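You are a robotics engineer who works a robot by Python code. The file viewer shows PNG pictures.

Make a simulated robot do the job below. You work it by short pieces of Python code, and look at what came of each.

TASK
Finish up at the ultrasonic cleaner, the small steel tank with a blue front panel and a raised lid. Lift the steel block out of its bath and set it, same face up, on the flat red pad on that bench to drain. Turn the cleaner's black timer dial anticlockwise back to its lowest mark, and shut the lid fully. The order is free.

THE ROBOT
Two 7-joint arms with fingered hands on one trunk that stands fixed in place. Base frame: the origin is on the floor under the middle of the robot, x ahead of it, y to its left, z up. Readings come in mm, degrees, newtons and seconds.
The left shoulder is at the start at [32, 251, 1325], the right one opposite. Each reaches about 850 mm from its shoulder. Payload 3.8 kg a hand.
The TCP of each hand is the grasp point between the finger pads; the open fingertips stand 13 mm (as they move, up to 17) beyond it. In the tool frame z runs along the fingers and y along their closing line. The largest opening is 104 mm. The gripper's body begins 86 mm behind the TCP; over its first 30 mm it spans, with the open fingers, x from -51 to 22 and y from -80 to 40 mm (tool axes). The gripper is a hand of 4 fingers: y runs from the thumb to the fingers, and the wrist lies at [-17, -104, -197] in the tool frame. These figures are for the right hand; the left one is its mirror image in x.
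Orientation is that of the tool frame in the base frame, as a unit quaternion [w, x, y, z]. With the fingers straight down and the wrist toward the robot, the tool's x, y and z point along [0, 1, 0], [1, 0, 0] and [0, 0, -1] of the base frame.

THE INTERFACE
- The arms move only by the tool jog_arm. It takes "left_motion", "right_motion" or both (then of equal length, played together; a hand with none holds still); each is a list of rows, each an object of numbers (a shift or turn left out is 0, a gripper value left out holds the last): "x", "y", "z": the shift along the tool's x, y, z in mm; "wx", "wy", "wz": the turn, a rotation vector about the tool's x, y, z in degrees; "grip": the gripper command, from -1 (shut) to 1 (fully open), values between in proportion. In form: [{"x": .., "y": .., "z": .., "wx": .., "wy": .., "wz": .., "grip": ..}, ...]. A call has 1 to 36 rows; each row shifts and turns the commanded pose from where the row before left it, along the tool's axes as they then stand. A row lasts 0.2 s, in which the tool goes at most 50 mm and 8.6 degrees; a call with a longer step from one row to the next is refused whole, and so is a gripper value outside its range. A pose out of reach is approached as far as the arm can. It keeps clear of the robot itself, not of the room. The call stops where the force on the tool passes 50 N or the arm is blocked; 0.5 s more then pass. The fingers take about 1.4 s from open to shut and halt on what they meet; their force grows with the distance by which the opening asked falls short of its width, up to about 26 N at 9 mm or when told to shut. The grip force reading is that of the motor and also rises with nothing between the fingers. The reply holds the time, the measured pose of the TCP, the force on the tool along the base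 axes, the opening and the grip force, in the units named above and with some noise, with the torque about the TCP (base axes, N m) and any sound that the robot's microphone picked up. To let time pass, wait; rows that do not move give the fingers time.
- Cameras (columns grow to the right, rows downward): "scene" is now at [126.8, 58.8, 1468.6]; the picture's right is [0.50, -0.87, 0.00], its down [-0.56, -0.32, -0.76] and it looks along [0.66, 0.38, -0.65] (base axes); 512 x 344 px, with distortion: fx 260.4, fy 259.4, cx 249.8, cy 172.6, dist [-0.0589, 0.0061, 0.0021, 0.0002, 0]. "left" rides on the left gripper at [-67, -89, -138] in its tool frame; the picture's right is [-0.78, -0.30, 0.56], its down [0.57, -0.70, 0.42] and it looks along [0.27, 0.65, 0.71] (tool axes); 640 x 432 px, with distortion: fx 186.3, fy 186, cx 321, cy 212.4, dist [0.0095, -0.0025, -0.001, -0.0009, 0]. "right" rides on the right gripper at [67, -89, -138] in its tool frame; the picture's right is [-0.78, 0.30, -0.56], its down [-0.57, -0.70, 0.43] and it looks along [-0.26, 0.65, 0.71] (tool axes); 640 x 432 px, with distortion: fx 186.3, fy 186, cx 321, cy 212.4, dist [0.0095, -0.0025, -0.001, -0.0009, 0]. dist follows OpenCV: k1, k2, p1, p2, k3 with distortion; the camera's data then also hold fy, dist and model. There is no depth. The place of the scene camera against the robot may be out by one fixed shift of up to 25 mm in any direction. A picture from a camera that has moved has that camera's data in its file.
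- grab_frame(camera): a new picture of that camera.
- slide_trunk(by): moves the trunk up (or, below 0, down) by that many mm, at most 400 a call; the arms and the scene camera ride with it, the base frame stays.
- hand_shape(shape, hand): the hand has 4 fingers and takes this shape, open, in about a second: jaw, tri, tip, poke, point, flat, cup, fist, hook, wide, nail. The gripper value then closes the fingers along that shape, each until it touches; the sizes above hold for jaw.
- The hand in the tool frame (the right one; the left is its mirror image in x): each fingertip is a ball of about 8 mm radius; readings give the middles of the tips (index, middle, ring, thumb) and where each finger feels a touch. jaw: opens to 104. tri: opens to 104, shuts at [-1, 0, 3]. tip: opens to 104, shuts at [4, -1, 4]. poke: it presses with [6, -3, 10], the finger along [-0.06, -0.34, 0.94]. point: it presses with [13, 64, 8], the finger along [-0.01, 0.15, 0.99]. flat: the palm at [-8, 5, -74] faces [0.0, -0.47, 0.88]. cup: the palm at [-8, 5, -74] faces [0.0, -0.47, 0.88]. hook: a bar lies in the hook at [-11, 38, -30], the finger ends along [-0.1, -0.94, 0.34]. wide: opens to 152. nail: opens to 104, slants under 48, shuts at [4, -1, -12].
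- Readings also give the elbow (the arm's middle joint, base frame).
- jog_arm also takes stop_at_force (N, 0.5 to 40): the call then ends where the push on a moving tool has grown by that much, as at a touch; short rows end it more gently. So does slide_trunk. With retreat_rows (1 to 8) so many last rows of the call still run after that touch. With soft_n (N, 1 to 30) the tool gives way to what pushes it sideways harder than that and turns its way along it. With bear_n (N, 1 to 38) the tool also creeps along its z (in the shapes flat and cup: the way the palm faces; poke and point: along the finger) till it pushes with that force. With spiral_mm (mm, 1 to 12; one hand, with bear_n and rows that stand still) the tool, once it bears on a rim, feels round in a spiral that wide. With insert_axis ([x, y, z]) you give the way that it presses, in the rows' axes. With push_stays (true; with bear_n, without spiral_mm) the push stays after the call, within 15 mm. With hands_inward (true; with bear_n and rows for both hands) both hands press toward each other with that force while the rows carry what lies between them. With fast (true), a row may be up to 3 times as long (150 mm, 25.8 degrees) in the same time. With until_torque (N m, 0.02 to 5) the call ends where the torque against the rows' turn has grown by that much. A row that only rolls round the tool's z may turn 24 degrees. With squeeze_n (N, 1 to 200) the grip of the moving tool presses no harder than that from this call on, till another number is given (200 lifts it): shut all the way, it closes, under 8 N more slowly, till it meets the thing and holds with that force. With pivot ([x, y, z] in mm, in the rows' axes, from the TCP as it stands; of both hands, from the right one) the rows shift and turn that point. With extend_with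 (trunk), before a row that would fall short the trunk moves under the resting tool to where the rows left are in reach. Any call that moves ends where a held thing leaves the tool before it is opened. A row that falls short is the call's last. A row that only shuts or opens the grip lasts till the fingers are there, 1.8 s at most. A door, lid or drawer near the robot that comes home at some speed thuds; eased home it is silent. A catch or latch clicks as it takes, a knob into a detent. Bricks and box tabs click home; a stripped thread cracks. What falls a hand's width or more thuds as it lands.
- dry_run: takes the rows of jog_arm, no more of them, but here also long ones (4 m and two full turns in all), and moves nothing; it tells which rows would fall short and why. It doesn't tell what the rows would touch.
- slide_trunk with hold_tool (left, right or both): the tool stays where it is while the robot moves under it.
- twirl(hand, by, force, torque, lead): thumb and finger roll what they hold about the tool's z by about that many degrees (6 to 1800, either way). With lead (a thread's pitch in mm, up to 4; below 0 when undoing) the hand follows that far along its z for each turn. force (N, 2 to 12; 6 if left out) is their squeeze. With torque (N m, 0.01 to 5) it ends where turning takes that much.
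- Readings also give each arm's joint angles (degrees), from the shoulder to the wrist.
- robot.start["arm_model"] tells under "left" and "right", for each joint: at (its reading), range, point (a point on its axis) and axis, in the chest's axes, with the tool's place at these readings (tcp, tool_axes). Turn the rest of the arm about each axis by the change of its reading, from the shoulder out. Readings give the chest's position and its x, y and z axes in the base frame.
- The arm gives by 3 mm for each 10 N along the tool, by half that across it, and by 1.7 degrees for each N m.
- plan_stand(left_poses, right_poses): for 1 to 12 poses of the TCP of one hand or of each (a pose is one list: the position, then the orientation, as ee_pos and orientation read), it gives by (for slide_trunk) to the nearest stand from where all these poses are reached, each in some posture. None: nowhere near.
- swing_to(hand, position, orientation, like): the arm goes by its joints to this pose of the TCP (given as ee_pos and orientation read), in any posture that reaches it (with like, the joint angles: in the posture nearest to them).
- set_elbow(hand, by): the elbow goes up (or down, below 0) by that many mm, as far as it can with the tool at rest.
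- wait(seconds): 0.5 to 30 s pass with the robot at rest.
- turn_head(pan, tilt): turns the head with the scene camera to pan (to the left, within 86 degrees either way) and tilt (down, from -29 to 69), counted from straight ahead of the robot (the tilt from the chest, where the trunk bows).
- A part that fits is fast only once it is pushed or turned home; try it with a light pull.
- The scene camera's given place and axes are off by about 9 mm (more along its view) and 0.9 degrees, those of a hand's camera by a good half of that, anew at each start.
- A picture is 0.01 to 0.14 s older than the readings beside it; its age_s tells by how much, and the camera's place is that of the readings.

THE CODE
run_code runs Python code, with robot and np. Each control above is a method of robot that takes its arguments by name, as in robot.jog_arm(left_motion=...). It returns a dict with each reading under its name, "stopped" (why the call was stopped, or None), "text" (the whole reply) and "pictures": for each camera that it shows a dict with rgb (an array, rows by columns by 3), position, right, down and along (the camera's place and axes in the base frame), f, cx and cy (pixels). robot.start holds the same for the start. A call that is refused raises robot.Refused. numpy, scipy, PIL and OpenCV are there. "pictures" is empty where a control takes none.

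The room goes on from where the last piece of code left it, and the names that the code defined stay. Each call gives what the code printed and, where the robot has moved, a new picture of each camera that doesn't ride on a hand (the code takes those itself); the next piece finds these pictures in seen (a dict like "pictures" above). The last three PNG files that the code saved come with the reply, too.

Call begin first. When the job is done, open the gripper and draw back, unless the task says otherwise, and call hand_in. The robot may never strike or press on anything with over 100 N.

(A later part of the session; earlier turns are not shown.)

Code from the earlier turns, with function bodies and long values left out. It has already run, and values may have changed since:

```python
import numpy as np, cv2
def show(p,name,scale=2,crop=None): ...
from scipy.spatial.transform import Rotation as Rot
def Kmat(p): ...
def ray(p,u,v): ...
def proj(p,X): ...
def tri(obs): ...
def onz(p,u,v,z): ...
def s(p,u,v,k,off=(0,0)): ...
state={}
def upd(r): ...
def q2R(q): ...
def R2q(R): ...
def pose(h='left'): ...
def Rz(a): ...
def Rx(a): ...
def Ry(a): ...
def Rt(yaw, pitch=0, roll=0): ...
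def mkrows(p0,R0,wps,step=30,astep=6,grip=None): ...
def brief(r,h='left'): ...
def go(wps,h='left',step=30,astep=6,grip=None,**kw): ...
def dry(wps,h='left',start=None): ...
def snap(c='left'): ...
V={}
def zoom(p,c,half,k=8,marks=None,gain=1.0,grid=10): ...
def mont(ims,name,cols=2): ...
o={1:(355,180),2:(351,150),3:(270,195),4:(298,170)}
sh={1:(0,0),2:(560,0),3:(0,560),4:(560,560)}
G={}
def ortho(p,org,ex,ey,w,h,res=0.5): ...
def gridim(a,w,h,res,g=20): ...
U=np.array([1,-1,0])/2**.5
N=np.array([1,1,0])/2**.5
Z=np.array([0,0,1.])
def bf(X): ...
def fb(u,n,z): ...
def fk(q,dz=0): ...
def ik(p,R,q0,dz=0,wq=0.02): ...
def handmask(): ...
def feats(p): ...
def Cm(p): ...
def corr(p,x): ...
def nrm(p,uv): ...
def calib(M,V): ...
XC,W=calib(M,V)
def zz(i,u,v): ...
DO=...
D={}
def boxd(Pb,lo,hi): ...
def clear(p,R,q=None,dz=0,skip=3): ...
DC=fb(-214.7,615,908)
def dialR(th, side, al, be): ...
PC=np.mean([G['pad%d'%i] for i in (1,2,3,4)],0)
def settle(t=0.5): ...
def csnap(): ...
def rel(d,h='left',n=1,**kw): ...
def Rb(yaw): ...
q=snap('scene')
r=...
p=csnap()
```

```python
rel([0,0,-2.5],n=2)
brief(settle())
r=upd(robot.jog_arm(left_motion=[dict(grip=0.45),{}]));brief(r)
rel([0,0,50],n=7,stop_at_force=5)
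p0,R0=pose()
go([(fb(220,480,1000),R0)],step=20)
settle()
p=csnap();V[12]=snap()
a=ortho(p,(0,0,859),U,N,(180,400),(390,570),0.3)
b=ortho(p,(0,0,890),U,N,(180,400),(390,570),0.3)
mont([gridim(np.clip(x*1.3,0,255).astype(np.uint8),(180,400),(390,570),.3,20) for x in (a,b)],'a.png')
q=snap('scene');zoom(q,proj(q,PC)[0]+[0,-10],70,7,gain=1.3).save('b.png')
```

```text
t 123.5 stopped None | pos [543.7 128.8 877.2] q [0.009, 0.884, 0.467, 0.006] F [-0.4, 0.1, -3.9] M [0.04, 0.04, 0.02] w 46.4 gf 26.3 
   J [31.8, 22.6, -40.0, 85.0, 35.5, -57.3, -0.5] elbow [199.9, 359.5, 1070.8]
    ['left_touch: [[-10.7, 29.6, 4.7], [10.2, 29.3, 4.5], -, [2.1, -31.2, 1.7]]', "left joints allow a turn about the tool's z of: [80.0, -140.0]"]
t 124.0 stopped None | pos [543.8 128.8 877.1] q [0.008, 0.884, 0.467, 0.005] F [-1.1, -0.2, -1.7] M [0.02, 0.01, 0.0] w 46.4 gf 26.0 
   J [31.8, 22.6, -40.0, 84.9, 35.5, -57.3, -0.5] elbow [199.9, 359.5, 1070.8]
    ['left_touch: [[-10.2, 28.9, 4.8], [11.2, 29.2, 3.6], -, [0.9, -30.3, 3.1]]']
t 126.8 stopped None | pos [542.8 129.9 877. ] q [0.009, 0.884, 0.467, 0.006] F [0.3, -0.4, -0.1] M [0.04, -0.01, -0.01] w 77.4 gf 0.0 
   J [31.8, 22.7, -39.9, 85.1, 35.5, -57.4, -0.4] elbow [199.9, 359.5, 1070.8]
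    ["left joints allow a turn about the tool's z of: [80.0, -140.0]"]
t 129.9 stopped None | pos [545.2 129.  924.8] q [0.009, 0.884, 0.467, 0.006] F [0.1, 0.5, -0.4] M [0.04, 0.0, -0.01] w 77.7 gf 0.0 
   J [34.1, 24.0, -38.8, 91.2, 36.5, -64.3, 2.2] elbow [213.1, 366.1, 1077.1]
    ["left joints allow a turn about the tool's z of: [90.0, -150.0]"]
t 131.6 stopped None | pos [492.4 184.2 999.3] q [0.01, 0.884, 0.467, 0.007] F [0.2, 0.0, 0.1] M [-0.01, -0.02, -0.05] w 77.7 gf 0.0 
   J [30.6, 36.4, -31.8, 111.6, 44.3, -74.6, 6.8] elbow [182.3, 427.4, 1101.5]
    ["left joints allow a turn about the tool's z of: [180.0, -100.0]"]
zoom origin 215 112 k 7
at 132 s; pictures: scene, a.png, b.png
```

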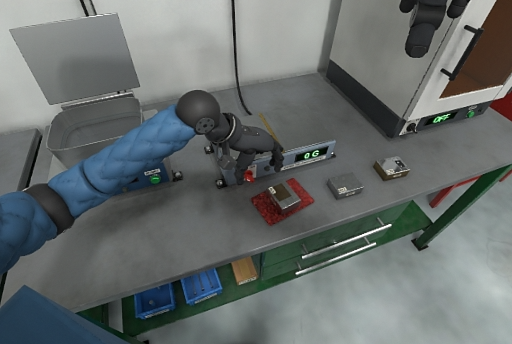

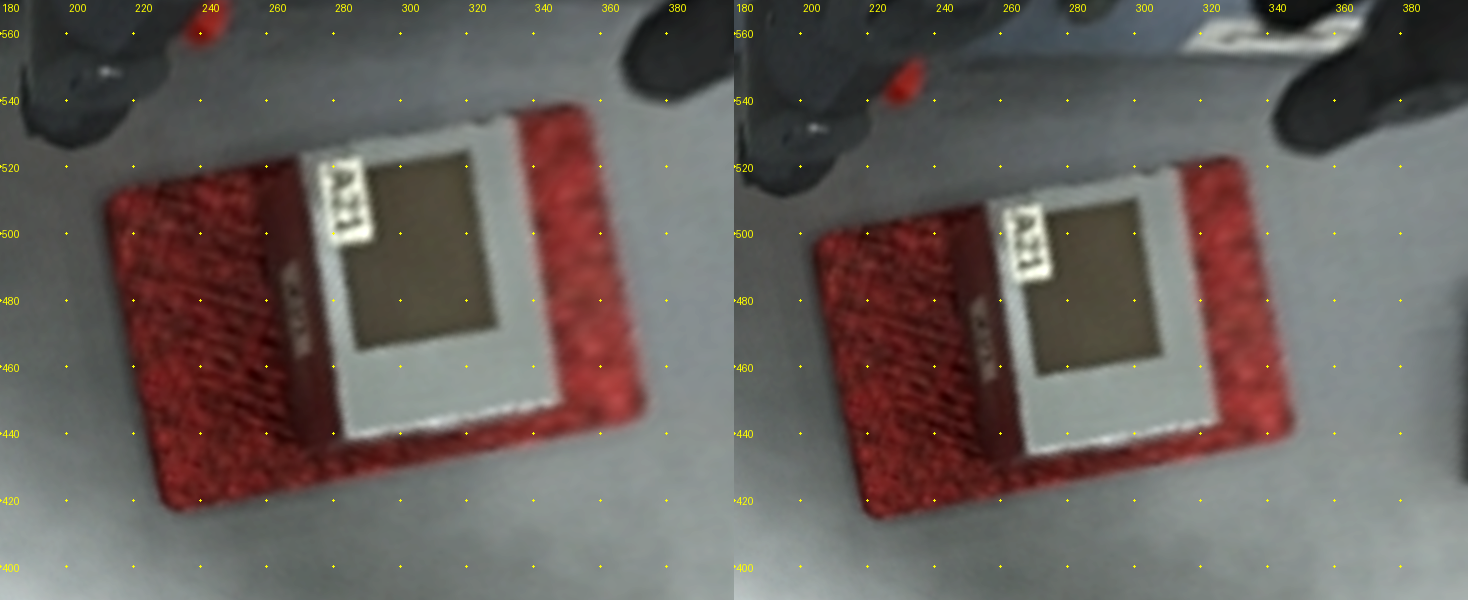

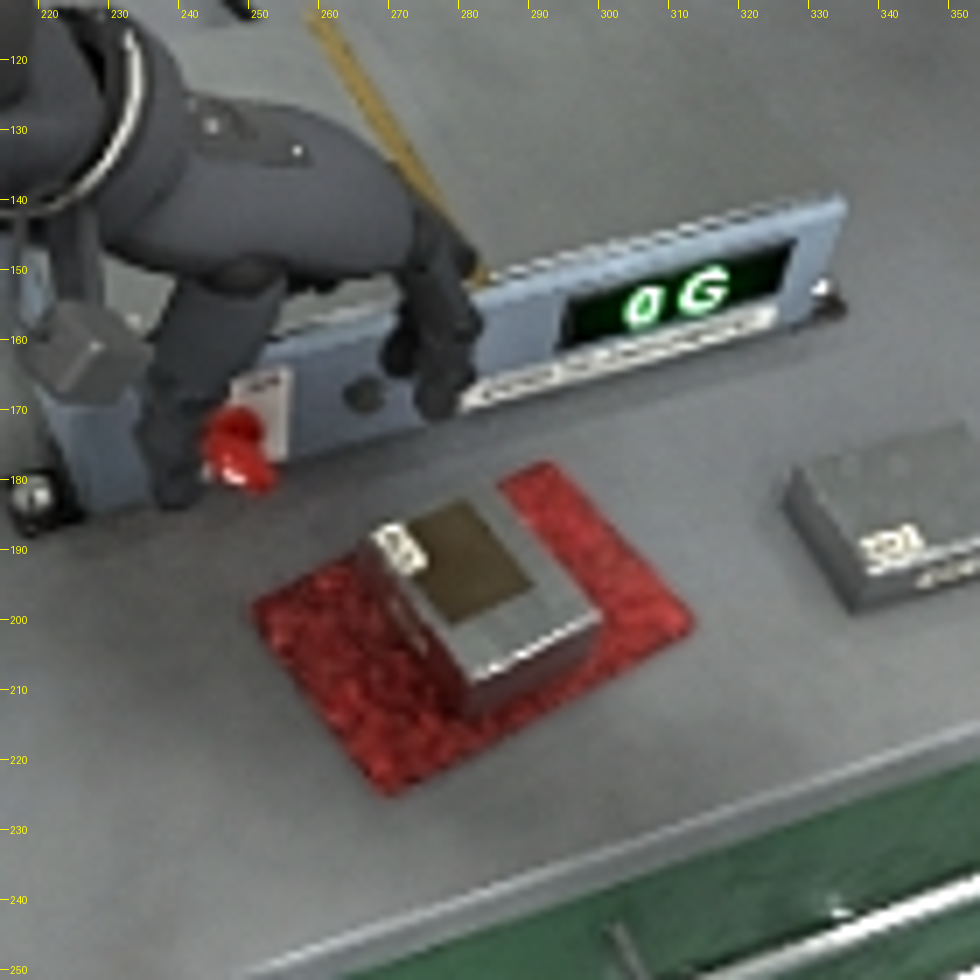

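```python
go([(fb(50,520,1070),Rt(-20,0)),(fb(-150,530,1070),Rt(-20,10))],step=30)
robot.turn_head(pan=58,tilt=45)
r=upd(robot.slide_trunk(by=90));brief(r);print(state['chest position'],state['chest axes'],state['right_ee_pos'])
R1=dialR(60,-1,25,-8)
print(Rot.from_matrix(pose()[1].T@R1).as_rotvec(degrees=True))
wp=[(fb(-215,540,1040),R1),(DC-60*N+10*Z,R1),(DC,R1)]
dry(wp+[(DC,dialR(30,-1,25,-8)),(DC,dialR(-5,-1,25,-8))])
print([round(clear(DC,dialR(t,-1,25,-8))) for t in (60,45,30,15,0,-10)])
```

```text
t 135.9 stopped None | pos [ 270.3  480.2 1069.3] q [0.07, 0.816, 0.571, 0.051] F [-0.7, 0.3, -0.5] M [0.01, 0.01, 0.01] w 77.7 gf 0.1 
   J [-39.8, 36.4, 61.5, 129.2, 85.0, -74.6, -28.8] elbow [-117.2, 464.4, 1131.6]
    ["left joints allow a turn about the tool's z of: [180.0, -40.0]"]
t 138.8 stopped None | pos [ 270.7  480.6 1159.6] q [0.07, 0.816, 0.572, 0.05] F [0.4, 0.2, -0.1] M [0.02, -0.04, 0.0] w 77.7 gf 0.0 
   J [-36.7, 36.2, 59.7, 128.4, 82.9, -77.2, -28.4] elbow [-114.7, 462.6, 1207.3]
[7.2, 0.7, 1409.2] [[0.9999, 0.0, -0.0121], [0.0, 1.0, -0.0013], [0.0121, 0.0013, 0.9999]] [433.5, 3.8, 1456.5]
[41.8 61.6 65.2]
11 every row is in reach
left fingertips at the last pose, as now bent (base frame): [[311.0, 551.0, 903.0], [316.0, 558.0, 923.0], [245.0, 576.0, 956.0], [257.0, 626.0, 900.0]]
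[14, 22, 29, 29, 23, 4]
at 139 s; pictures: scene
```

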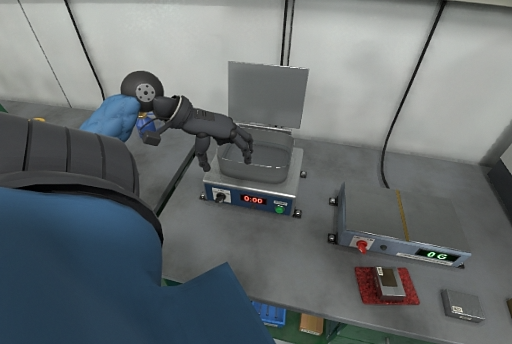

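```python
go([(fb(-215,530,1050),R1)],grip=-0.35)
brief(settle())
pts=fk(state['left_joint angles'])[2];print(bf(pts[3]),bf(pts[5]))
p=csnap();show(p,'a.png')
print(state['left_fingertips'])
```

```text
t 142.7 stopped None | pos [ 220.1  526.1 1052. ] q [-0.511, 0.815, 0.011, 0.272] F [0.1, 0.3, -0.3] M [0.04, 0.0, 0.0] w 32.8 gf 0.0 
   J [-56.7, 35.7, 26.5, 139.7, 7.6, -61.4, -77.2] elbow [-176.3, 449.5, 1253.0]
    ["left joints allow a turn about the tool's z of: [70.0, -100.0]"]
t 143.2 stopped None | pos [ 220.3  526.2 1051.9] q [-0.51, 0.816, 0.013, 0.273] F [0.2, 0.1, -0.6] M [-0.01, -0.03, 0.0] w 32.8 gf 0.1 
   J [-56.6, 35.8, 26.5, 139.7, 7.8, -61.5, -77.2] elbow [-176.3, 449.5, 1253.0]
[-443.6  193.8 1250.7] [-205.5  370.2 1211. ]
[[-9.5, 24.3, 4.0], [10.9, 25.1, 3.8], [29.7, -7.0, -53.5], [-0.4, -25.9, 3.0]]
at 143 s; pictures: scene, a.png
```

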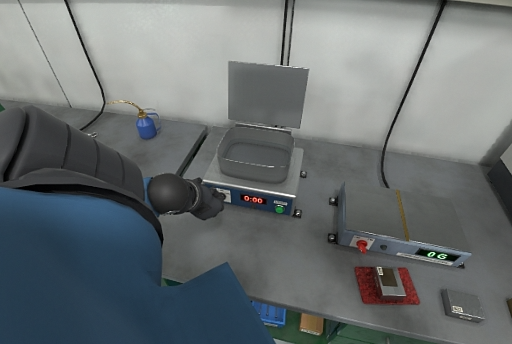

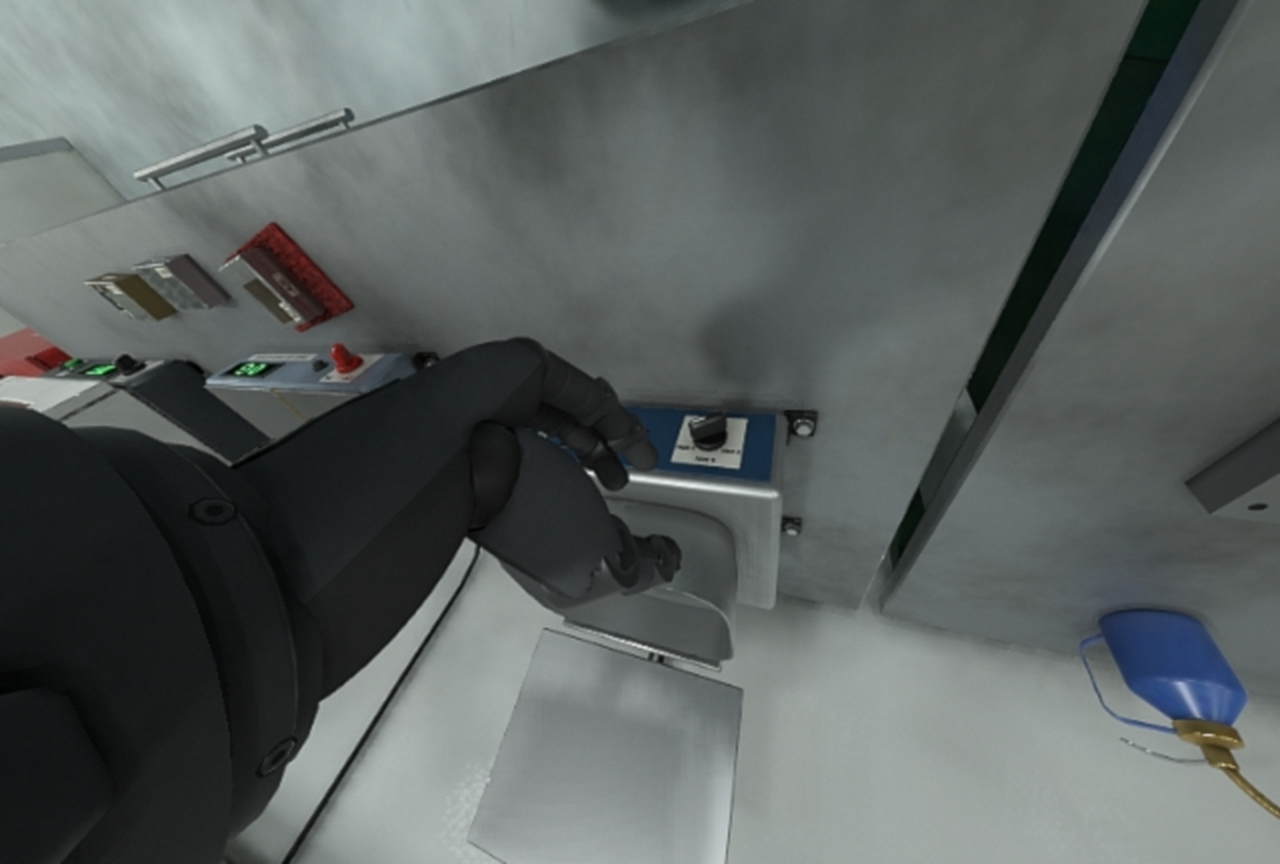

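```python
V[13]=snap();W[13]=corr(V[13],XC)
go([(fb(-215,560,960),R1)],step=20,stop_at_force=5)
settle();V[14]=snap();W[14]=corr(V[14],XC)
go([(fb(-215,570,920),R1)],step=10,stop_at_force=5)
brief(settle());V[15]=snap();W[15]=corr(V[15],XC)
mk=[D[k] for k in ('plTL','plTR','plBR','plBL','w1','w2')]
mont([zoom(W[i],proj(W[i],fb(-215,625,909))[0],45,7,marks=mk,gain=1.6) for i in (14,15)],'a.png')
show(W[15],'b.png')
```

```text
t 147.5 stopped None | pos [244.2 550.8 957. ] q [-0.513, 0.815, 0.013, 0.267] F [0.2, 0.0, -0.3] M [0.0, -0.03, -0.01] w 32.8 gf 0.1 
   J [-44.8, 35.1, 14.6, 119.7, 0.9, -50.9, -76.4] elbow [-139.9, 439.5, 1209.1]
    ["left joints allow a turn about the tool's z of: [130.0, -120.0]"]
t 149.9 stopped None | pos [251.7 554.2 922.4] q [-0.514, 0.813, 0.01, 0.272] F [-0.4, -0.2, -0.8] M [0.01, -0.01, -0.01] w 32.8 gf 0.1 
   J [-40.5, 33.6, 10.8, 111.9, -2.4, -45.9, -76.2] elbow [-129.5, 436.3, 1193.3]
    ["left joints allow a turn about the tool's z of: [150.0, -140.0]"]
t 150.4 stopped None | pos [251.7 554.  922.6] q [-0.515, 0.814, 0.01, 0.27] F [0.4, 0.0, -0.6] M [0.0, -0.02, 0.0] w 32.8 gf 0.1 
   J [-40.5, 33.6, 10.8, 112.0, -2.3, -46.0, -76.2] elbow [-129.5, 436.3, 1193.3]
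zoom origin 295 201 k 7
zoom origin 290 222 k 7
at 150 s; pictures: scene, a.png, b.png
```

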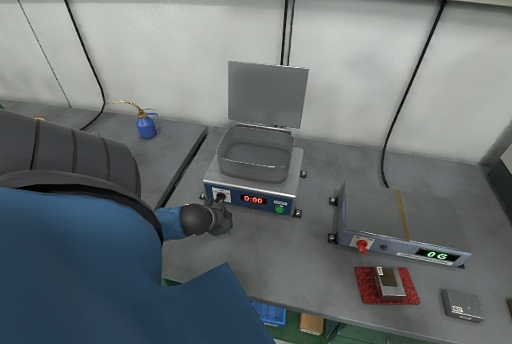

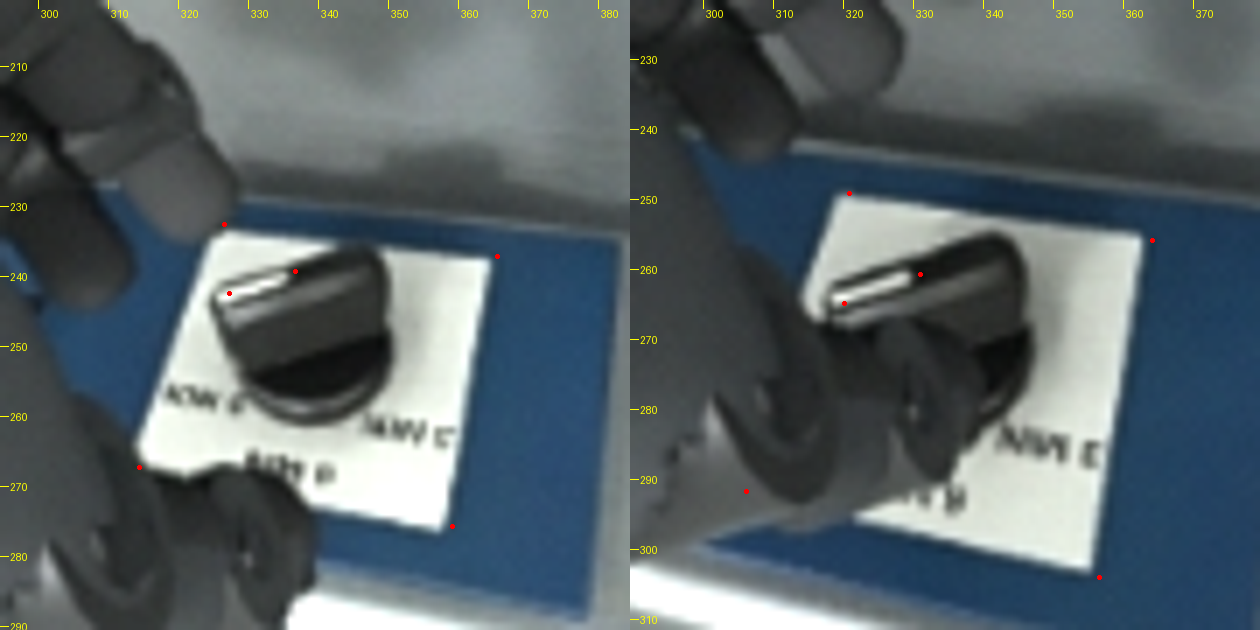

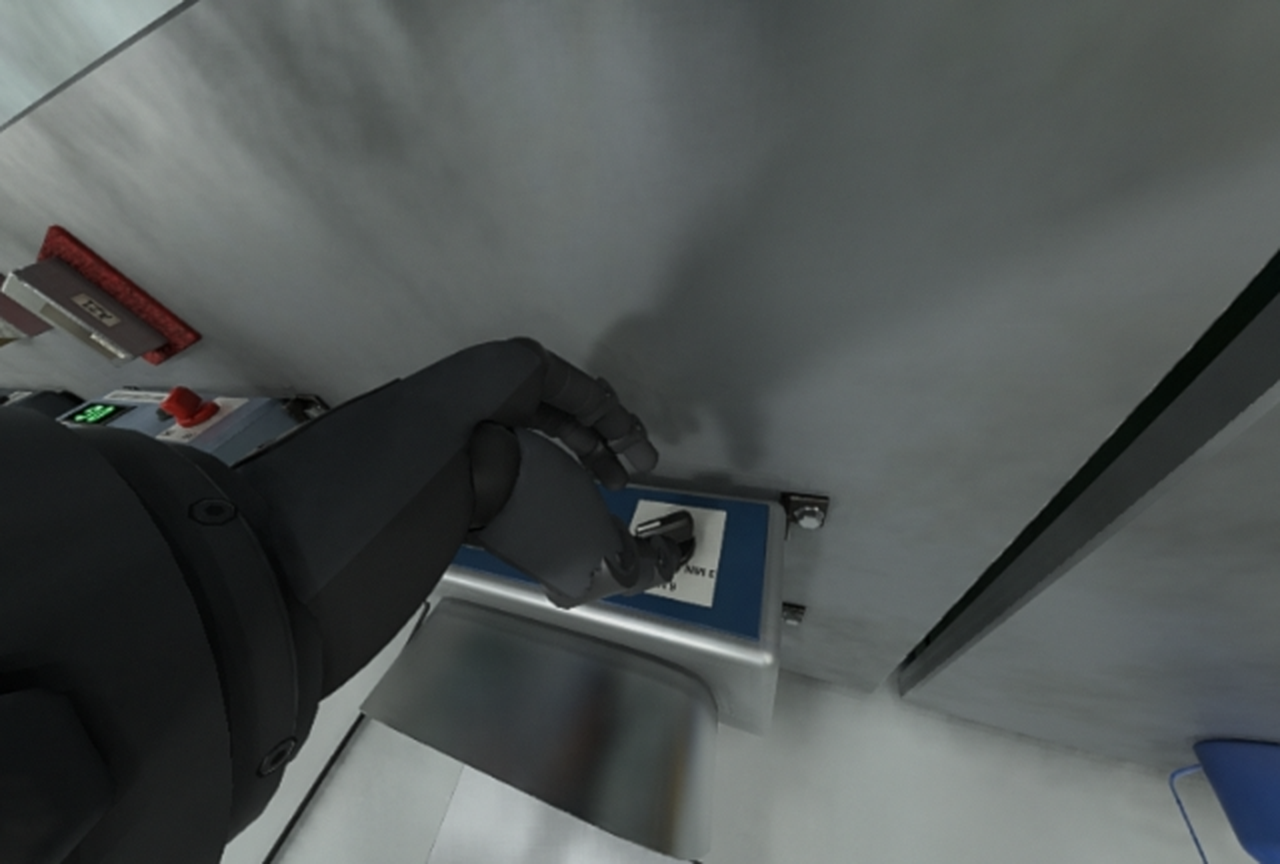

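```python
o.update({14:(295,201),15:(290,222)});sh.update({14:(0,0),15:(630,0)})
def zz(i,u,v): return s(W[i],u-sh[i][0],v-sh[i][1],7 if i in(14,15) else 8,o[i])
for k,v in {'plTL':{14:(443,532),15:(1092,573)},'plBL':{14:(491,259),15:(1143,237)},'plBR':{14:(217,227),15:(839,195)},'plTR':{14:(133,465)},'w1':{14:(222,298),15:(835,301)},'w2':{14:(286,275),15:(910,278)}}.items():
    X,e=tri([zz(i,*q) for i,q in {**v,**DO[k]}.items()]);D[k]=X;print(k,bf(X),e)
DC=fb(-214,614.5,909.5)
def pinchpose(R,c=None): return (DC if c is None else c)-R@np.array([0.5,0,3.7])
T1=pinchpose(R1)
go([(T1-28*N,R1)],step=6,stop_at_force=4)
brief(settle());print(bf(pose()[0]-T1))
```

```text
plTL [-243.5  634.3  941.6] [1.  0.9 0.5 0.6]
plBL [-243.7  632.6  883.4] [0.5 1.1 0.6 0.6]
plBR [-184.7  633.9  881.9] [0.3 0.7 0.8 0.6]
plTR [-184.7  635.1  940.1] [0.7 0.5 0.3]
w1 [-202.4  604.6  919.8] [0.7 0.9 0.9 0.4]
w2 [-212.3  606.3  912.4] [0.5 0.4 0.5 0.9]
t 151.5 stopped None | pos [262.3 563.7 907.8] q [-0.512, 0.814, 0.013, 0.273] F [0.1, 0.2, -0.5] M [-0.04, 0.03, 0.03] w 32.8 gf 0.0 
   J [-37.2, 33.6, 9.8, 107.0, -1.5, -43.3, -77.3] elbow [-116.5, 431.0, 1183.7]
    ["left joints allow a turn about the tool's z of: [160.0, -160.0]"]
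t 152.0 stopped None | pos [262.1 563.5 908.1] q [-0.512, 0.814, 0.012, 0.274] F [0.0, -0.1, -0.2] M [0.02, -0.05, -0.03] w 32.8 gf 0.0 
   J [-37.3, 33.6, 9.8, 107.1, -1.5, -43.3, -77.3] elbow [-116.5, 431.0, 1183.7]
[  0.2 -27.2  -2.4]
at 152 s; pictures: scene
```

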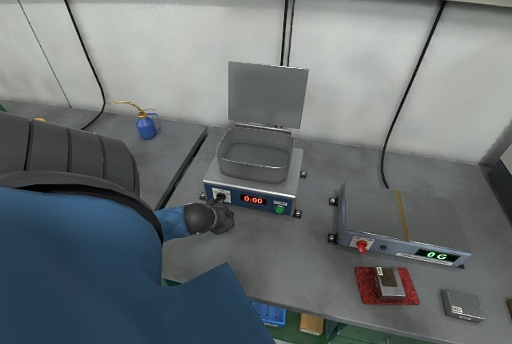

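```python
DC=fb(-214,613.5,911);T1=pinchpose(R1)
go([(T1-20*N,R1)],step=4,stop_at_force=4)
settle();print(bf(pose()[0]-T1))
go([(T1,R1)],step=3,stop_at_force=3)
brief(settle());print(bf(pose()[0]-T1))
print(np.array([bf(pose()[0]+pose()[1]@np.array(t)) for t in state['left_fingertips']]))
p=csnap();zoom(p,(325,255),55,8,gain=1.8).save('a.png')
```

```text
t 152.9 stopped None | pos [266.7 568.5 913.1] q [-0.51, 0.817, 0.016, 0.268] F [-0.5, 1.1, 0.5] M [0.0, 0.0, -0.01] w 32.8 gf 0.1 
   J [-36.8, 34.9, 10.1, 107.0, 0.6, -44.3, -77.3] elbow [-110.4, 440.4, 1186.7]
    ["left joints allow a turn about the tool's z of: [160.0, -160.0]"]
[  0.2 -19.3   1.2]
t 155.2 stopped None | pos [279.9 580.9 911.1] q [-0.512, 0.816, 0.013, 0.268] F [-0.4, 0.8, 0.5] M [-0.02, 0.03, -0.01] w 32.8 gf 0.1 
   J [-34.4, 37.0, 9.3, 104.2, 2.3, -43.9, -78.0] elbow [-96.8, 446.2, 1185.3]
    ["left joints allow a turn about the tool's z of: [170.0, -180.0]"]
t 155.7 stopped None | pos [279.9 580.8 911.1] q [-0.512, 0.816, 0.012, 0.268] F [-0.1, 0.3, 0.9] M [-0.01, 0.03, -0.01] w 32.8 gf 0.1 
   J [-34.4, 37.0, 9.2, 104.2, 2.3, -43.9, -78.0] elbow [-96.8, 446.2, 1185.3]
[ 0.5 -1.4 -0.9]
[[-208.2  605.   885.4]
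 [-191.7  613.4  893.9]
 [-177.5  574.2  948. ]
 [-228.1  614.4  931.4]]
zoom origin 270 200 k 8
at 156 s; pictures: scene, a.png
```

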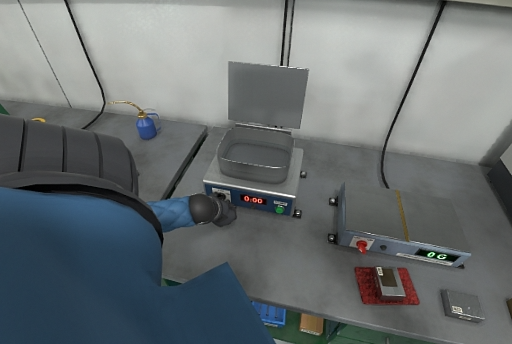

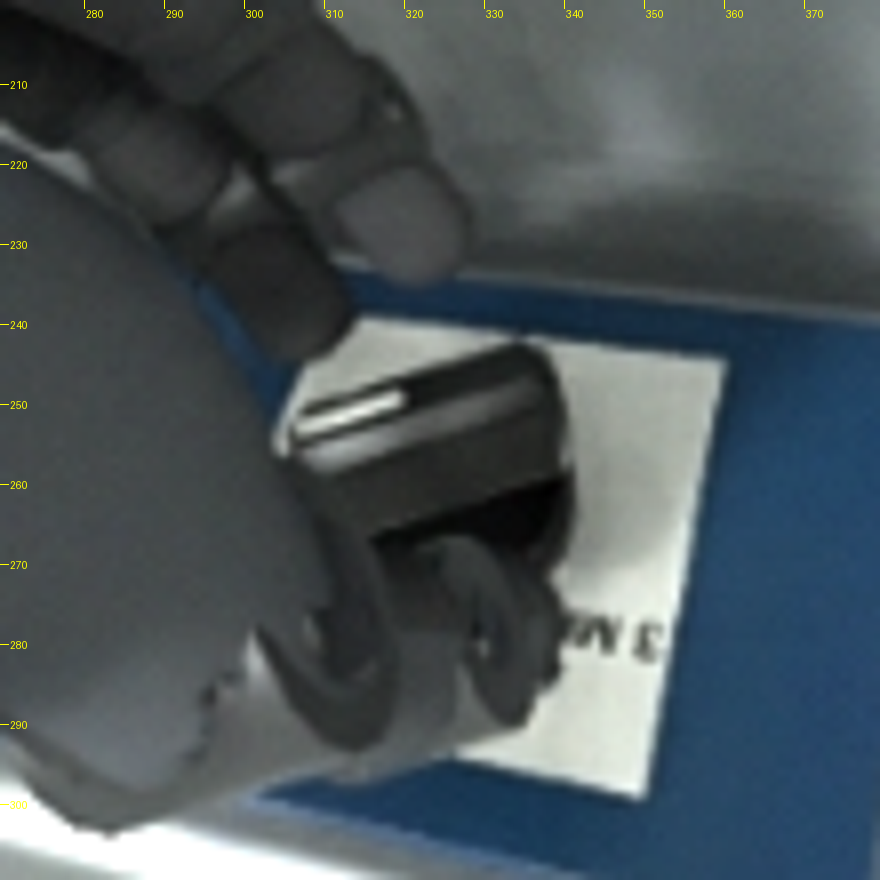

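```python
rel(fb(-0.3,3,0.5),n=2,stop_at_force=3)
settle()
r=upd(robot.jog_arm(left_motion=[dict(grip=-1),{},{}],squeeze_n=18));brief(r)
print(np.array([bf(pose()[0]+pose()[1]@np.array(t)) for t in state['left_fingertips']]),state['left_fingertips'])
p=csnap();zoom(p,(325,255),55,8,gain=1.8).save('a.png')
```

```text
t 156.5 stopped None | pos [281.5 583.  912.3] q [-0.512, 0.816, 0.012, 0.268] F [0.4, 0.6, 0.1] M [0.04, -0.01, -0.01] w 32.8 gf 0.0 
   J [-34.1, 37.3, 9.2, 104.0, 2.7, -43.9, -78.0] elbow [-94.3, 449.2, 1188.9]
    ["left joints allow a turn about the tool's z of: [170.0, -190.0]"]
t 159.1 stopped None | pos [281.3 582.2 912.4] q [-0.512, 0.816, 0.012, 0.269] F [-0.4, -1.2, 0.0] M [0.05, -0.12, -0.03] w 6.7 gf 13.4 
   J [-34.2, 37.2, 9.2, 104.1, 2.5, -43.8, -78.0] elbow [-99.1, 450.0, 1187.2]
    ['left_touch: [[-8.0, 5.9, 2.2], [13.9, 8.9, 8.9], -, [6.4, -16.5, 11.9]]', "left joints allow a turn about the tool's z of: [170.0, -190.0]"]
[[-213.8  608.5  898.3]
 [-199.   616.6  905.8]
 [-174.3  570.3  951. ]
 [-220.8  615.6  923.5]] [[-8.1, 11.4, 3.1], [10.4, 12.2, 3.5], [30.6, -5.9, -60.2], [0.8, -14.2, 3.2]]
zoom origin 270 200 k 8
at 159 s; pictures: scene, a.png
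```

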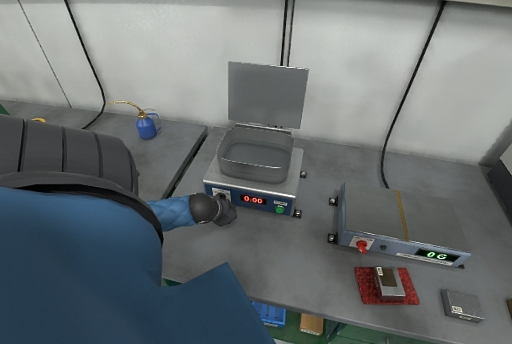

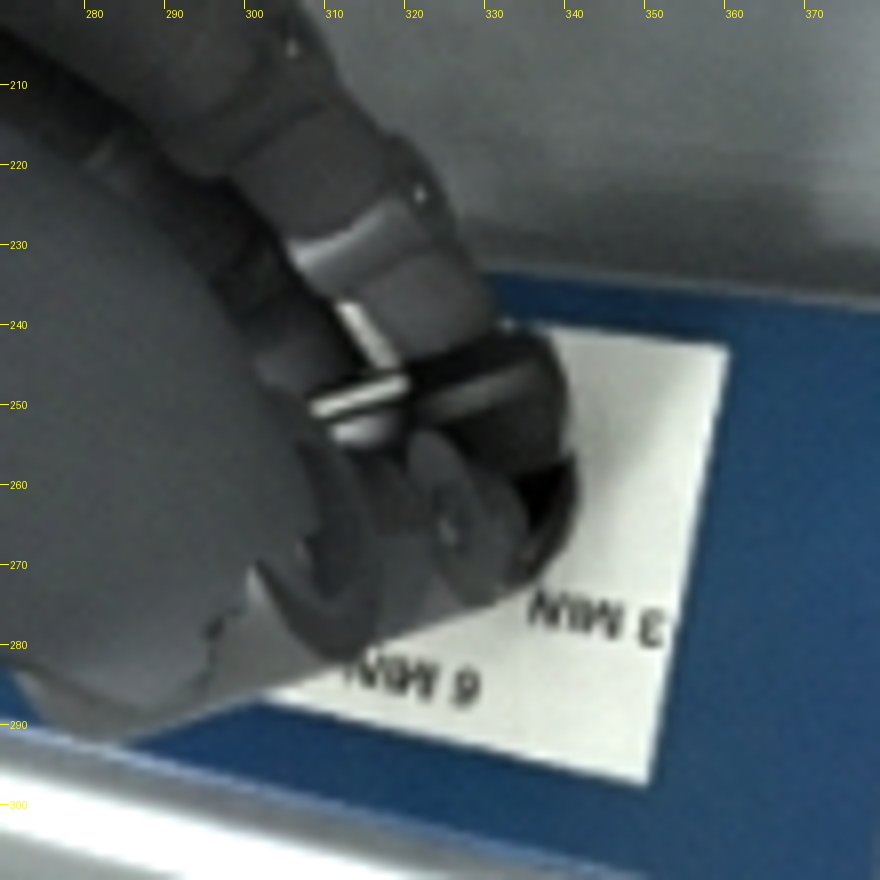

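```python
def turn(dth,st=3,**kw):
    p0,R0=pose();n=int(np.ceil(abs(dth)/st));wp=[]
    for i in range(1,n+1):
        Q=Rot.from_rotvec(N*np.radians(dth*i/n)).as_matrix();wp.append((DC+Q@(p0-DC),Q@R0))
    r=go(wp,astep=8,**kw)
    print('   torque about N',round(np.array(state['left_moment'])@N,3),'F bench',bf(state['left_ft_force']))
    return r
def dialview(p,n=605):
    a=ortho(p,fb(0,n,0),U,Z,(-250,-180),(875,945),0.12)
    return gridim(np.clip(a*1.8,0,255).astype(np.uint8),(-250,-180),(875,945),.12,10)
rel(fb(0,-1,0),squeeze_n=24)
brief(settle())
ims=[]
for k in range(2):
    r=turn(-15,until_torque=0.6)
    brief(settle());ims.append(dialview(csnap()))
    if r['stopped']: break
mont(ims,'a.png')
```

```text
t 159.8 stopped None | pos [281.2 582.1 912.6] q [-0.513, 0.815, 0.011, 0.271] F [-1.7, -2.1, -0.4] M [0.04, -0.1, -0.06] w 5.3 gf 19.8 
   J [-34.2, 37.1, 9.2, 104.1, 2.4, -43.8, -78.0] elbow [-97.1, 447.4, 1187.0]
    ['left_touch: [[-7.7, 5.8, 3.1], [13.5, 8.1, 8.9], -, [6.4, -17.0, 11.4]]', "left joints allow a turn about the tool's z of: [170.0, -190.0]"]
t 160.3 stopped None | pos [281.2 582.1 912.4] q [-0.514, 0.814, 0.012, 0.27] F [-2.5, -1.6, 0.3] M [0.08, -0.15, -0.03] w 4.9 gf 23.2 
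   J [-34.1, 37.1, 9.2, 104.0, 2.2, -43.8, -78.0] elbow [-97.1, 447.4, 1187.0]
    ['left_touch: [[-7.9, 6.0, 3.8], [14.0, 8.3, 8.3], -, [6.8, -15.7, 11.1]]']
t 161.7 stopped None | pos [279.5 582.5 912.7] q [-0.433, 0.83, 0.08, 0.343] F [-1.7, -1.3, -0.2] M [0.08, 0.01, -0.12] w 4.4 gf 23.8 
   J [-40.4, 39.0, 13.3, 102.2, 12.6, -26.6, -75.0] elbow [-120.0, 458.5, 1210.3]
    ['left_touch: [[-6.3, 5.2, 2.4], [13.1, 8.4, 6.4], -, [1.5, -5.1, 4.1]]', "left joints allow a turn about the tool's z of: [190.0, -180.0]"]
   torque about N 0.064 F bench [-0.3 -2.1 -0.2]
t 162.2 stopped None | pos [279.5 582.5 912.7] q [-0.433, 0.83, 0.08, 0.343] F [-1.9, -1.7, -0.4] M [0.08, -0.02, -0.09] w 4.4 gf 23.7 
   J [-40.4, 39.0, 13.3, 102.2, 12.6, -26.6, -75.0] elbow [-120.0, 458.5, 1210.3]
    ['left_touch: [[-7.3, 5.7, 3.1], [12.7, 8.6, 7.3], -, [1.0, -4.9, 4.0]]']
t 163.6 stopped None | pos [279.  583.  912.7] q [-0.343, 0.832, 0.152, 0.41] F [-2.2, -3.4, 0.8] M [0.08, -0.06, -0.14] w 5.1 gf 23.6 
   J [-44.9, 43.0, 13.0, 97.1, 22.7, -7.0, -70.7] elbow [-121.7, 475.9, 1231.8]
    ['left_touch: [[-7.2, 4.5, 3.3], [12.7, 7.8, 7.4], -, [2.1, -5.0, 2.2]]', "left joints allow a turn about the tool's z of: [220.0, -180.0]"]
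   torque about N 0.014 F bench [ 0.8 -4.   0.8]
t 164.1 stopped None | pos [279.  583.  912.7] q [-0.343, 0.832, 0.152, 0.41] F [-3.0, -1.2, 0.7] M [0.09, -0.03, -0.11] w 5.1 gf 24.2 
   J [-44.9, 43.0, 13.0, 97.1, 22.7, -7.0, -70.7] elbow [-121.7, 475.9, 1231.8]
    ['left_touch: [[-7.2, 5.0, 3.1], [13.5, 8.4, 7.0], -, [2.6, -4.5, 3.0]]']
at 164 s; pictures: scene, a.png
```

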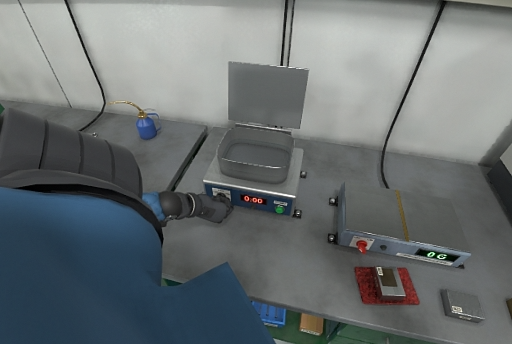

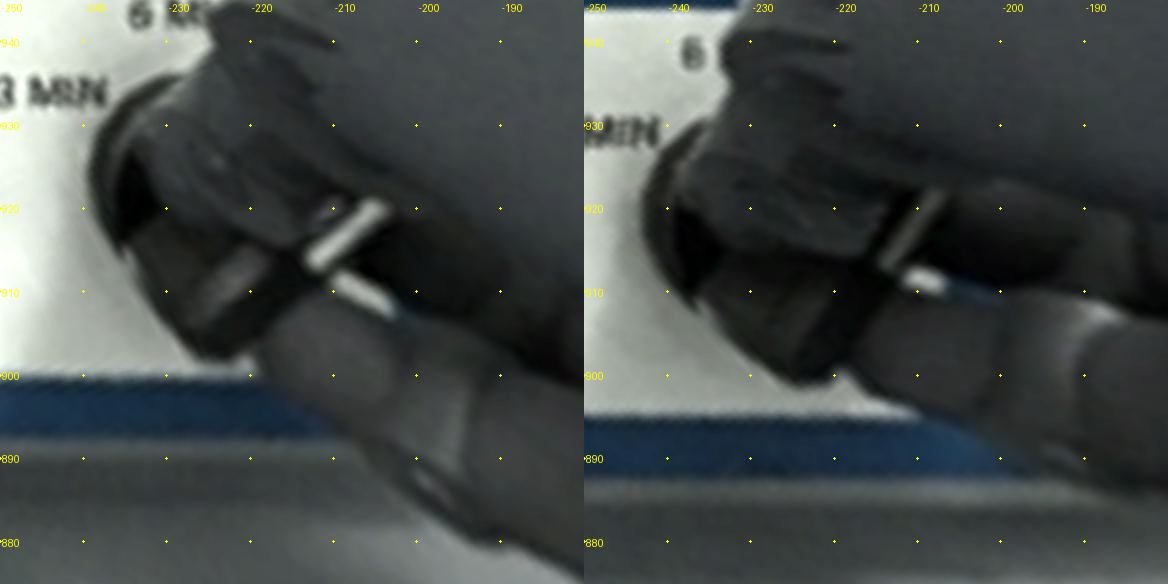

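```python
ims=[]
for k in range(2):
    r=turn(-15,until_torque=0.6)
    brief(settle());p=csnap();ims.append(dialview(p));print('cam',bf(p['position']))
    if r['stopped']: break
mont(ims,'a.png')
```

```text
t 165.3 stopped None | pos [279.1 583.  913.1] q [-0.253, 0.817, 0.221, 0.469] F [-3.5, -2.6, 2.1] M [0.08, -0.07, -0.11] w 5.1 gf 24.4 
   J [-46.2, 47.0, 8.5, 89.4, 28.4, 13.7, -63.3] elbow [-115.7, 487.5, 1244.2]
    ['left_touch: [[-6.9, 5.6, 3.7], [12.7, 7.2, 7.2], -, [1.7, -5.2, 3.2]]', "left joints allow a turn about the tool's z of: [250.0, -190.0]"]
   torque about N 0.007 F bench [-0.6 -4.3  2.1]
t 165.8 stopped None | pos [279.1 583.  913.2] q [-0.253, 0.817, 0.221, 0.469] F [-1.6, -3.0, -0.9] M [0.09, -0.06, -0.14] w 5.1 gf 23.5 
   J [-46.1, 47.0, 8.5, 89.4, 28.5, 13.7, -63.3] elbow [-115.7, 487.5, 1244.2]
    ['left_touch: [[-7.4, 5.1, 2.8], [12.5, 7.1, 7.2], -, [2.0, -4.5, 2.3]]']
cam [-318.5  466.7  933.3]
t 167.2 stopped None | pos [277.8 584.2 912.9] q [-0.152, 0.791, 0.287, 0.519] F [0.0, 0.8, 1.5] M [0.08, -0.07, -0.01] w 5.6 gf 23.9 
   J [-42.6, 49.5, 0.7, 78.9, 31.0, 34.6, -53.0] elbow [-96.7, 495.6, 1237.7]
    ['left_touch: [[-6.5, 4.9, 3.3], [13.0, 7.8, 5.8], -, [2.2, -5.0, 3.5]]', "left joints allow a turn about the tool's z of: [270.0, -230.0]"]
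   torque about N 0.007 F bench [-0.6  0.6  1.5]
t 167.7 stopped None | pos [277.9 584.2 912.8] q [-0.152, 0.791, 0.287, 0.519] F [-0.9, -1.0, 1.8] M [0.08, -0.07, 0.01] w 5.6 gf 23.9 
   J [-42.6, 49.5, 0.8, 78.9, 31.0, 34.5, -53.1] elbow [-96.7, 495.6, 1237.7]
    ['left_touch: [[-7.1, 5.0, 3.7], [13.4, 8.1, 5.8], -, [1.7, -5.4, 2.9]]']
cam [-321.5  466.8  905.4]
at 168 s; pictures: scene, a.png
```

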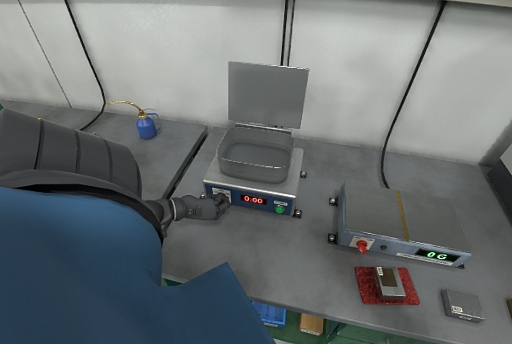

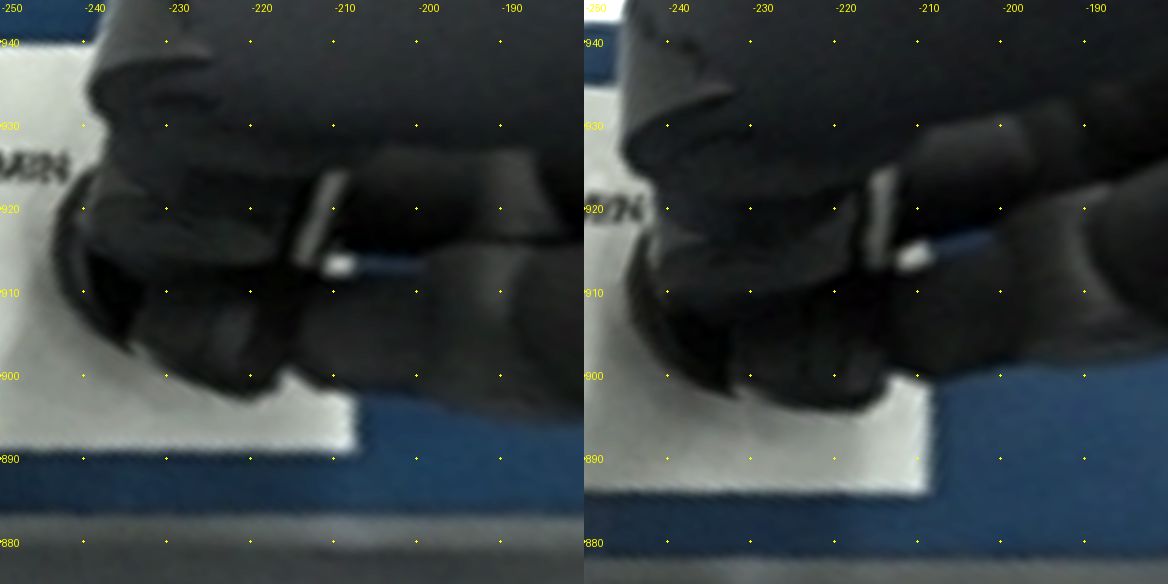

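```python
r=turn(-3,until_torque=0.6)
r=upd(robot.jog_arm(left_motion=[dict(grip=-0.35),{}]));brief(r)
rel(fb(0,-40,0),n=6,stop_at_force=4)
rel(fb(0,-20,30),n=3)
settle();p=csnap();dialview(p).save('a.png')
R2=dialR(0,1,20,-8)
print([round(clear(DC,dialR(t,1,20,-8))) for t in (0,-15,-30,-45,-60,-70)])
print(state['left_joint angles'])
```

```text
t 168.1 stopped None | pos [277.7 584.4 912.8] q [-0.135, 0.784, 0.296, 0.528] F [0.4, -0.9, 1.6] M [0.11, -0.05, 0.0] w 5.6 gf 24.0 
   J [-41.5, 49.4, -0.5, 76.8, 30.8, 38.0, -51.2] elbow [-95.0, 495.2, 1237.0]
    ['left_touch: [[-7.0, 5.6, 3.6], [13.5, 8.5, 6.1], -, [2.2, -4.5, 2.9]]', "left joints allow a turn about the tool's z of: [270.0, -220.0]"]
   torque about N 0.042 F bench [ 0.9 -0.4  1.6]
t 169.7 stopped None | pos [278.7 583.2 913.3] q [-0.132, 0.783, 0.299, 0.529] F [-0.1, -0.8, 0.5] M [0.01, 0.0, 0.02] w 34.0 gf 0.1 
   J [-41.2, 49.2, -0.8, 76.3, 30.7, 38.6, -50.8] elbow [-90.3, 494.5, 1234.3]
    ["left joints allow a turn about the tool's z of: [270.0, -220.0]", 'heard: click']
t 171.8 stopped None | pos [252.3 556.3 912.9] q [-0.132, 0.783, 0.299, 0.529] F [-0.8, -0.1, 0.3] M [-0.01, 0.01, 0.03] w 34.0 gf 0.1 
   J [-46.9, 46.4, 1.2, 82.0, 32.4, 38.4, -56.1] elbow [-119.5, 484.4, 1244.6]
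    ["left joints allow a turn about the tool's z of: [250.0, -220.0]"]
t 172.9 stopped None | pos [236.7 542.8 941.4] q [-0.132, 0.783, 0.299, 0.529] F [0.0, 0.0, 0.5] M [-0.01, 0.0, -0.02] w 34.0 gf 0.0 
   J [-55.8, 45.1, 8.0, 91.9, 33.9, 35.2, -58.9] elbow [-146.8, 484.1, 1263.5]
    ["left joints allow a turn about the tool's z of: [230.0, -220.0]"]
[31, 31, 31, 22, 15, 12]
[-55.8, 45.1, 8.0, 91.9, 33.9, 35.2, -58.9]
at 173 s; pictures: scene, a.png
```

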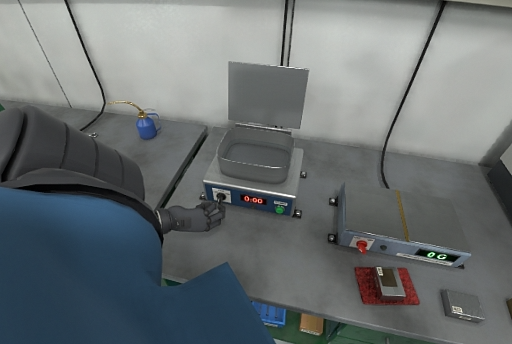

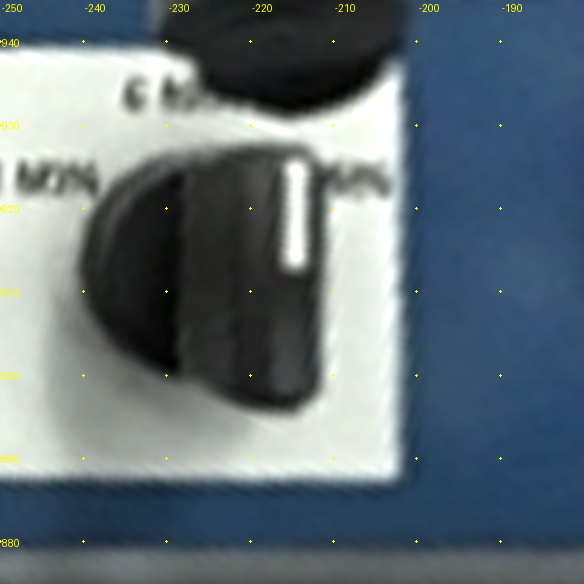

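```python
Pm=fb(-200,540,1020)
T2=pinchpose(R2)
tail=[(T2-45*N+10*Z,R2),(T2,R2),(T2,dialR(-33,1,20,-8)),(T2,dialR(-66,1,20,-8))]
print('A');dry([(Pm,pose()[1]),(Pm,Rt(45,45)),(Pm,R2)]+tail)
print('B');dry([(Pm,pose()[1]),(Pm,dialR(-90,1,0,-20)),(Pm,R2)]+tail)
for q0 in ([-8,-8,31,101,-73,-62,153],[-8,-8,31,101,107,62,-30]):
    q=np.array(q0,float)
    for th in (0,-30,-66):
        q,e=ik(T2,dialR(th,1,20,-8),q);print(th,q.round(),round(e,1),fk(q)[2][3].round(),round(clear(T2,dialR(th,1,20,-8),q)))
```

```text
A
15 left hand would fall short: row 15 (row 15: joint 5 at its end (1 is at the shoulder); short by 2.0 mm and 10.0 degrees; another posture of the arm reaches the last pose; with extend_with the robot looks for a place from which the rows are in reach)
left fingertips at the last pose, as now bent (base frame): [[271.0, 597.0, 894.0], [278.0, 580.0, 886.0], [250.0, 529.0, 923.0], [294.0, 578.0, 936.0]]
B
15 left hand would fall short: row 5, 6, 7, 8, 9, 10, 11, 12, 14, 15 (row 5: joint 5 at its end (1 is at the shoulder); short by 1.0 mm and 7.0 degrees; another posture of the arm reaches the last pose; with extend_with the robot looks for a place from which the rows are in reach)
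left fingertips at the last pose, as now bent (base frame): [[271.0, 597.0, 894.0], [278.0, 580.0, 886.0], [250.0, 529.0, 923.0], [294.0, 578.0, 936.0]]
0 [ -1. -13.  42.  83. -90. -49. 170.] 14.9 [  36.  195. 1094.] 34
-30 [ -6. -13.  43.  94. -53. -43. 163.] 0.0 [   9.  197. 1094.] 32
-66 [-18.  -2.  40. 102.   0. -45. 160.] 0.0 [ -58.  257. 1099.] 15
0 [-7. -3. 26. 77. 96. 62.  1.] 0.0 [   9.  245. 1089.] 34
-30 [-13.  -3.  30.  94. 130.  53.  -6.] 0.0 [ -28.  247. 1093.] 32
-66 [-34.  51. -10. 100. 162.  51.  70.] 12.1 [ -72.  497. 1225.] 15
at 173 s; pictures: scene
```

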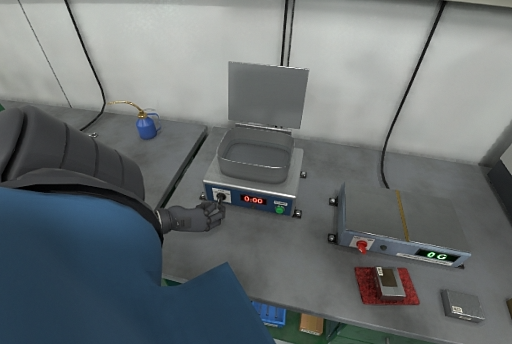

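```python
def sim(wp,dz=0,q=None,start=None,every=3):
    q=np.array(state['left_joint angles']) if q is None else q
    p,R=start or pose()
    for p1,R1_ in wp:
        rv=Rot.from_matrix(R.T@R1_).as_rotvec();n=int(max(1,np.ceil(np.degrees(np.linalg.norm(rv))/20),np.ceil(np.linalg.norm(p1-p)/80)));mc=1e9;me=0
        for i in range(1,n+1):
            pp=p+(p1-p)*i/n;RR=R@Rot.from_rotvec(rv*i/n).as_matrix();q,e=ik(pp,RR,q,dz);mc=min(mc,clear(pp,RR,q,dz));me=max(me,e)
        print(bf(p1),q.round(),'err',round(me,1),'elbow',fk(q,dz)[2][3].round(),'clear',round(mc))
        p,R=p1,R1_
    return q
wpA=[(fb(-200,540,1000),dialR(60,-1,35,0)),(fb(-200,540,1000),Rt(45,10))]
q=sim(wpA)
wpB=[(fb(-200,550,990),dialR(-60,1,50,-20)),(fb(-200,550,970),dialR(-30,1,30,-8)),(T2-45*N+10*Z,R2),(T2,R2),(T2,dialR(-33,1,20,-8)),(T2,dialR(-66,1,20,-8))]
for dz in (-60,-110): print(dz);sim(wpB,dz,q,wpA[-1])
dry(wpA+wpB)
```

```text
[-200.  540. 1000.] [-36.  28.  11. 128.  -8. -74. -74.] err 0.0 elbow [-123.  408. 1170.] clear 91
[-200.  540. 1000.] [-12. -13.  56. 129.  12. -64. -11.] err 0.0 elbow [ -31.  199. 1098.] clear 76
-60
[-200.  550.  990.] [ 37. -19.  87. 133. -25. -96.  70.] err 0.0 elbow [ 212.  175. 1101.] clear 74
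[-200.  550.  970.] [-12. -21.  40. 129. -36. -66. 131.] err 0.0 elbow [ -23.  153. 1048.] clear 95
[-213.5  565.2  922.7] [-14. -15.  30. 101. -84. -59. 167.] err 0.0 elbow [ -30.  183. 1041.] clear 45
[-213.5  610.2  912.7] [ -7. -10.  32.  93. -83. -58. 167.] err 0.0 elbow [   3.  213. 1032.] clear 34
[-213.5  610.2  912.7] [-11.  -9.  37. 108. -41. -56. 157.] err 0.0 elbow [ -20.  216. 1034.] clear 30
[-213.5  610.2  912.7] [-17.  -4.  43. 114.   2. -57. 156.] err 0.0 elbow [ -56.  250. 1039.] clear 15
-110
[-200.  550.  990.] [  38.  -15.   80.  138.  -30. -106.   70.] err 5.1 elbow [ 221.  196. 1053.] clear 74
[-200.  550.  970.] [ -8. -21.  41. 137. -35. -74. 123.] err 0.0 elbow [ -3. 153. 995.] clear 95
[-213.5  565.2  922.7] [-14. -16.  30. 112. -79. -60. 156.] err 0.0 elbow [-33. 173. 993.] clear 45
[-213.5  610.2  912.7] [ -8. -11.  32. 104. -78. -60. 156.] err 0.0 elbow [ -1. 204. 983.] clear 34
[-213.5  610.2  912.7] [-10. -11.  38. 118. -38. -62. 148.] err 0.0 elbow [-11. 209. 983.] clear 30
[-213.5  610.2  912.7] [-12.  -7.  49. 122.   3. -67. 149.] err 0.0 elbow [-31. 235. 984.] clear 15
23 left hand would fall short: row 18, 19, 20, 21, 22, 23 (row 18: the arm would meet the robot's body; short by 16.0 mm and 10.0 degrees; another posture of the arm reaches the last pose; with extend_with the robot looks for a place from which the rows are in reach)
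left fingertips at the last pose, as now bent (base frame): [[271.0, 597.0, 894.0], [278.0, 580.0, 886.0], [250.0, 529.0, 923.0], [294.0, 578.0, 936.0]]
at 173 s; pictures: scene
```

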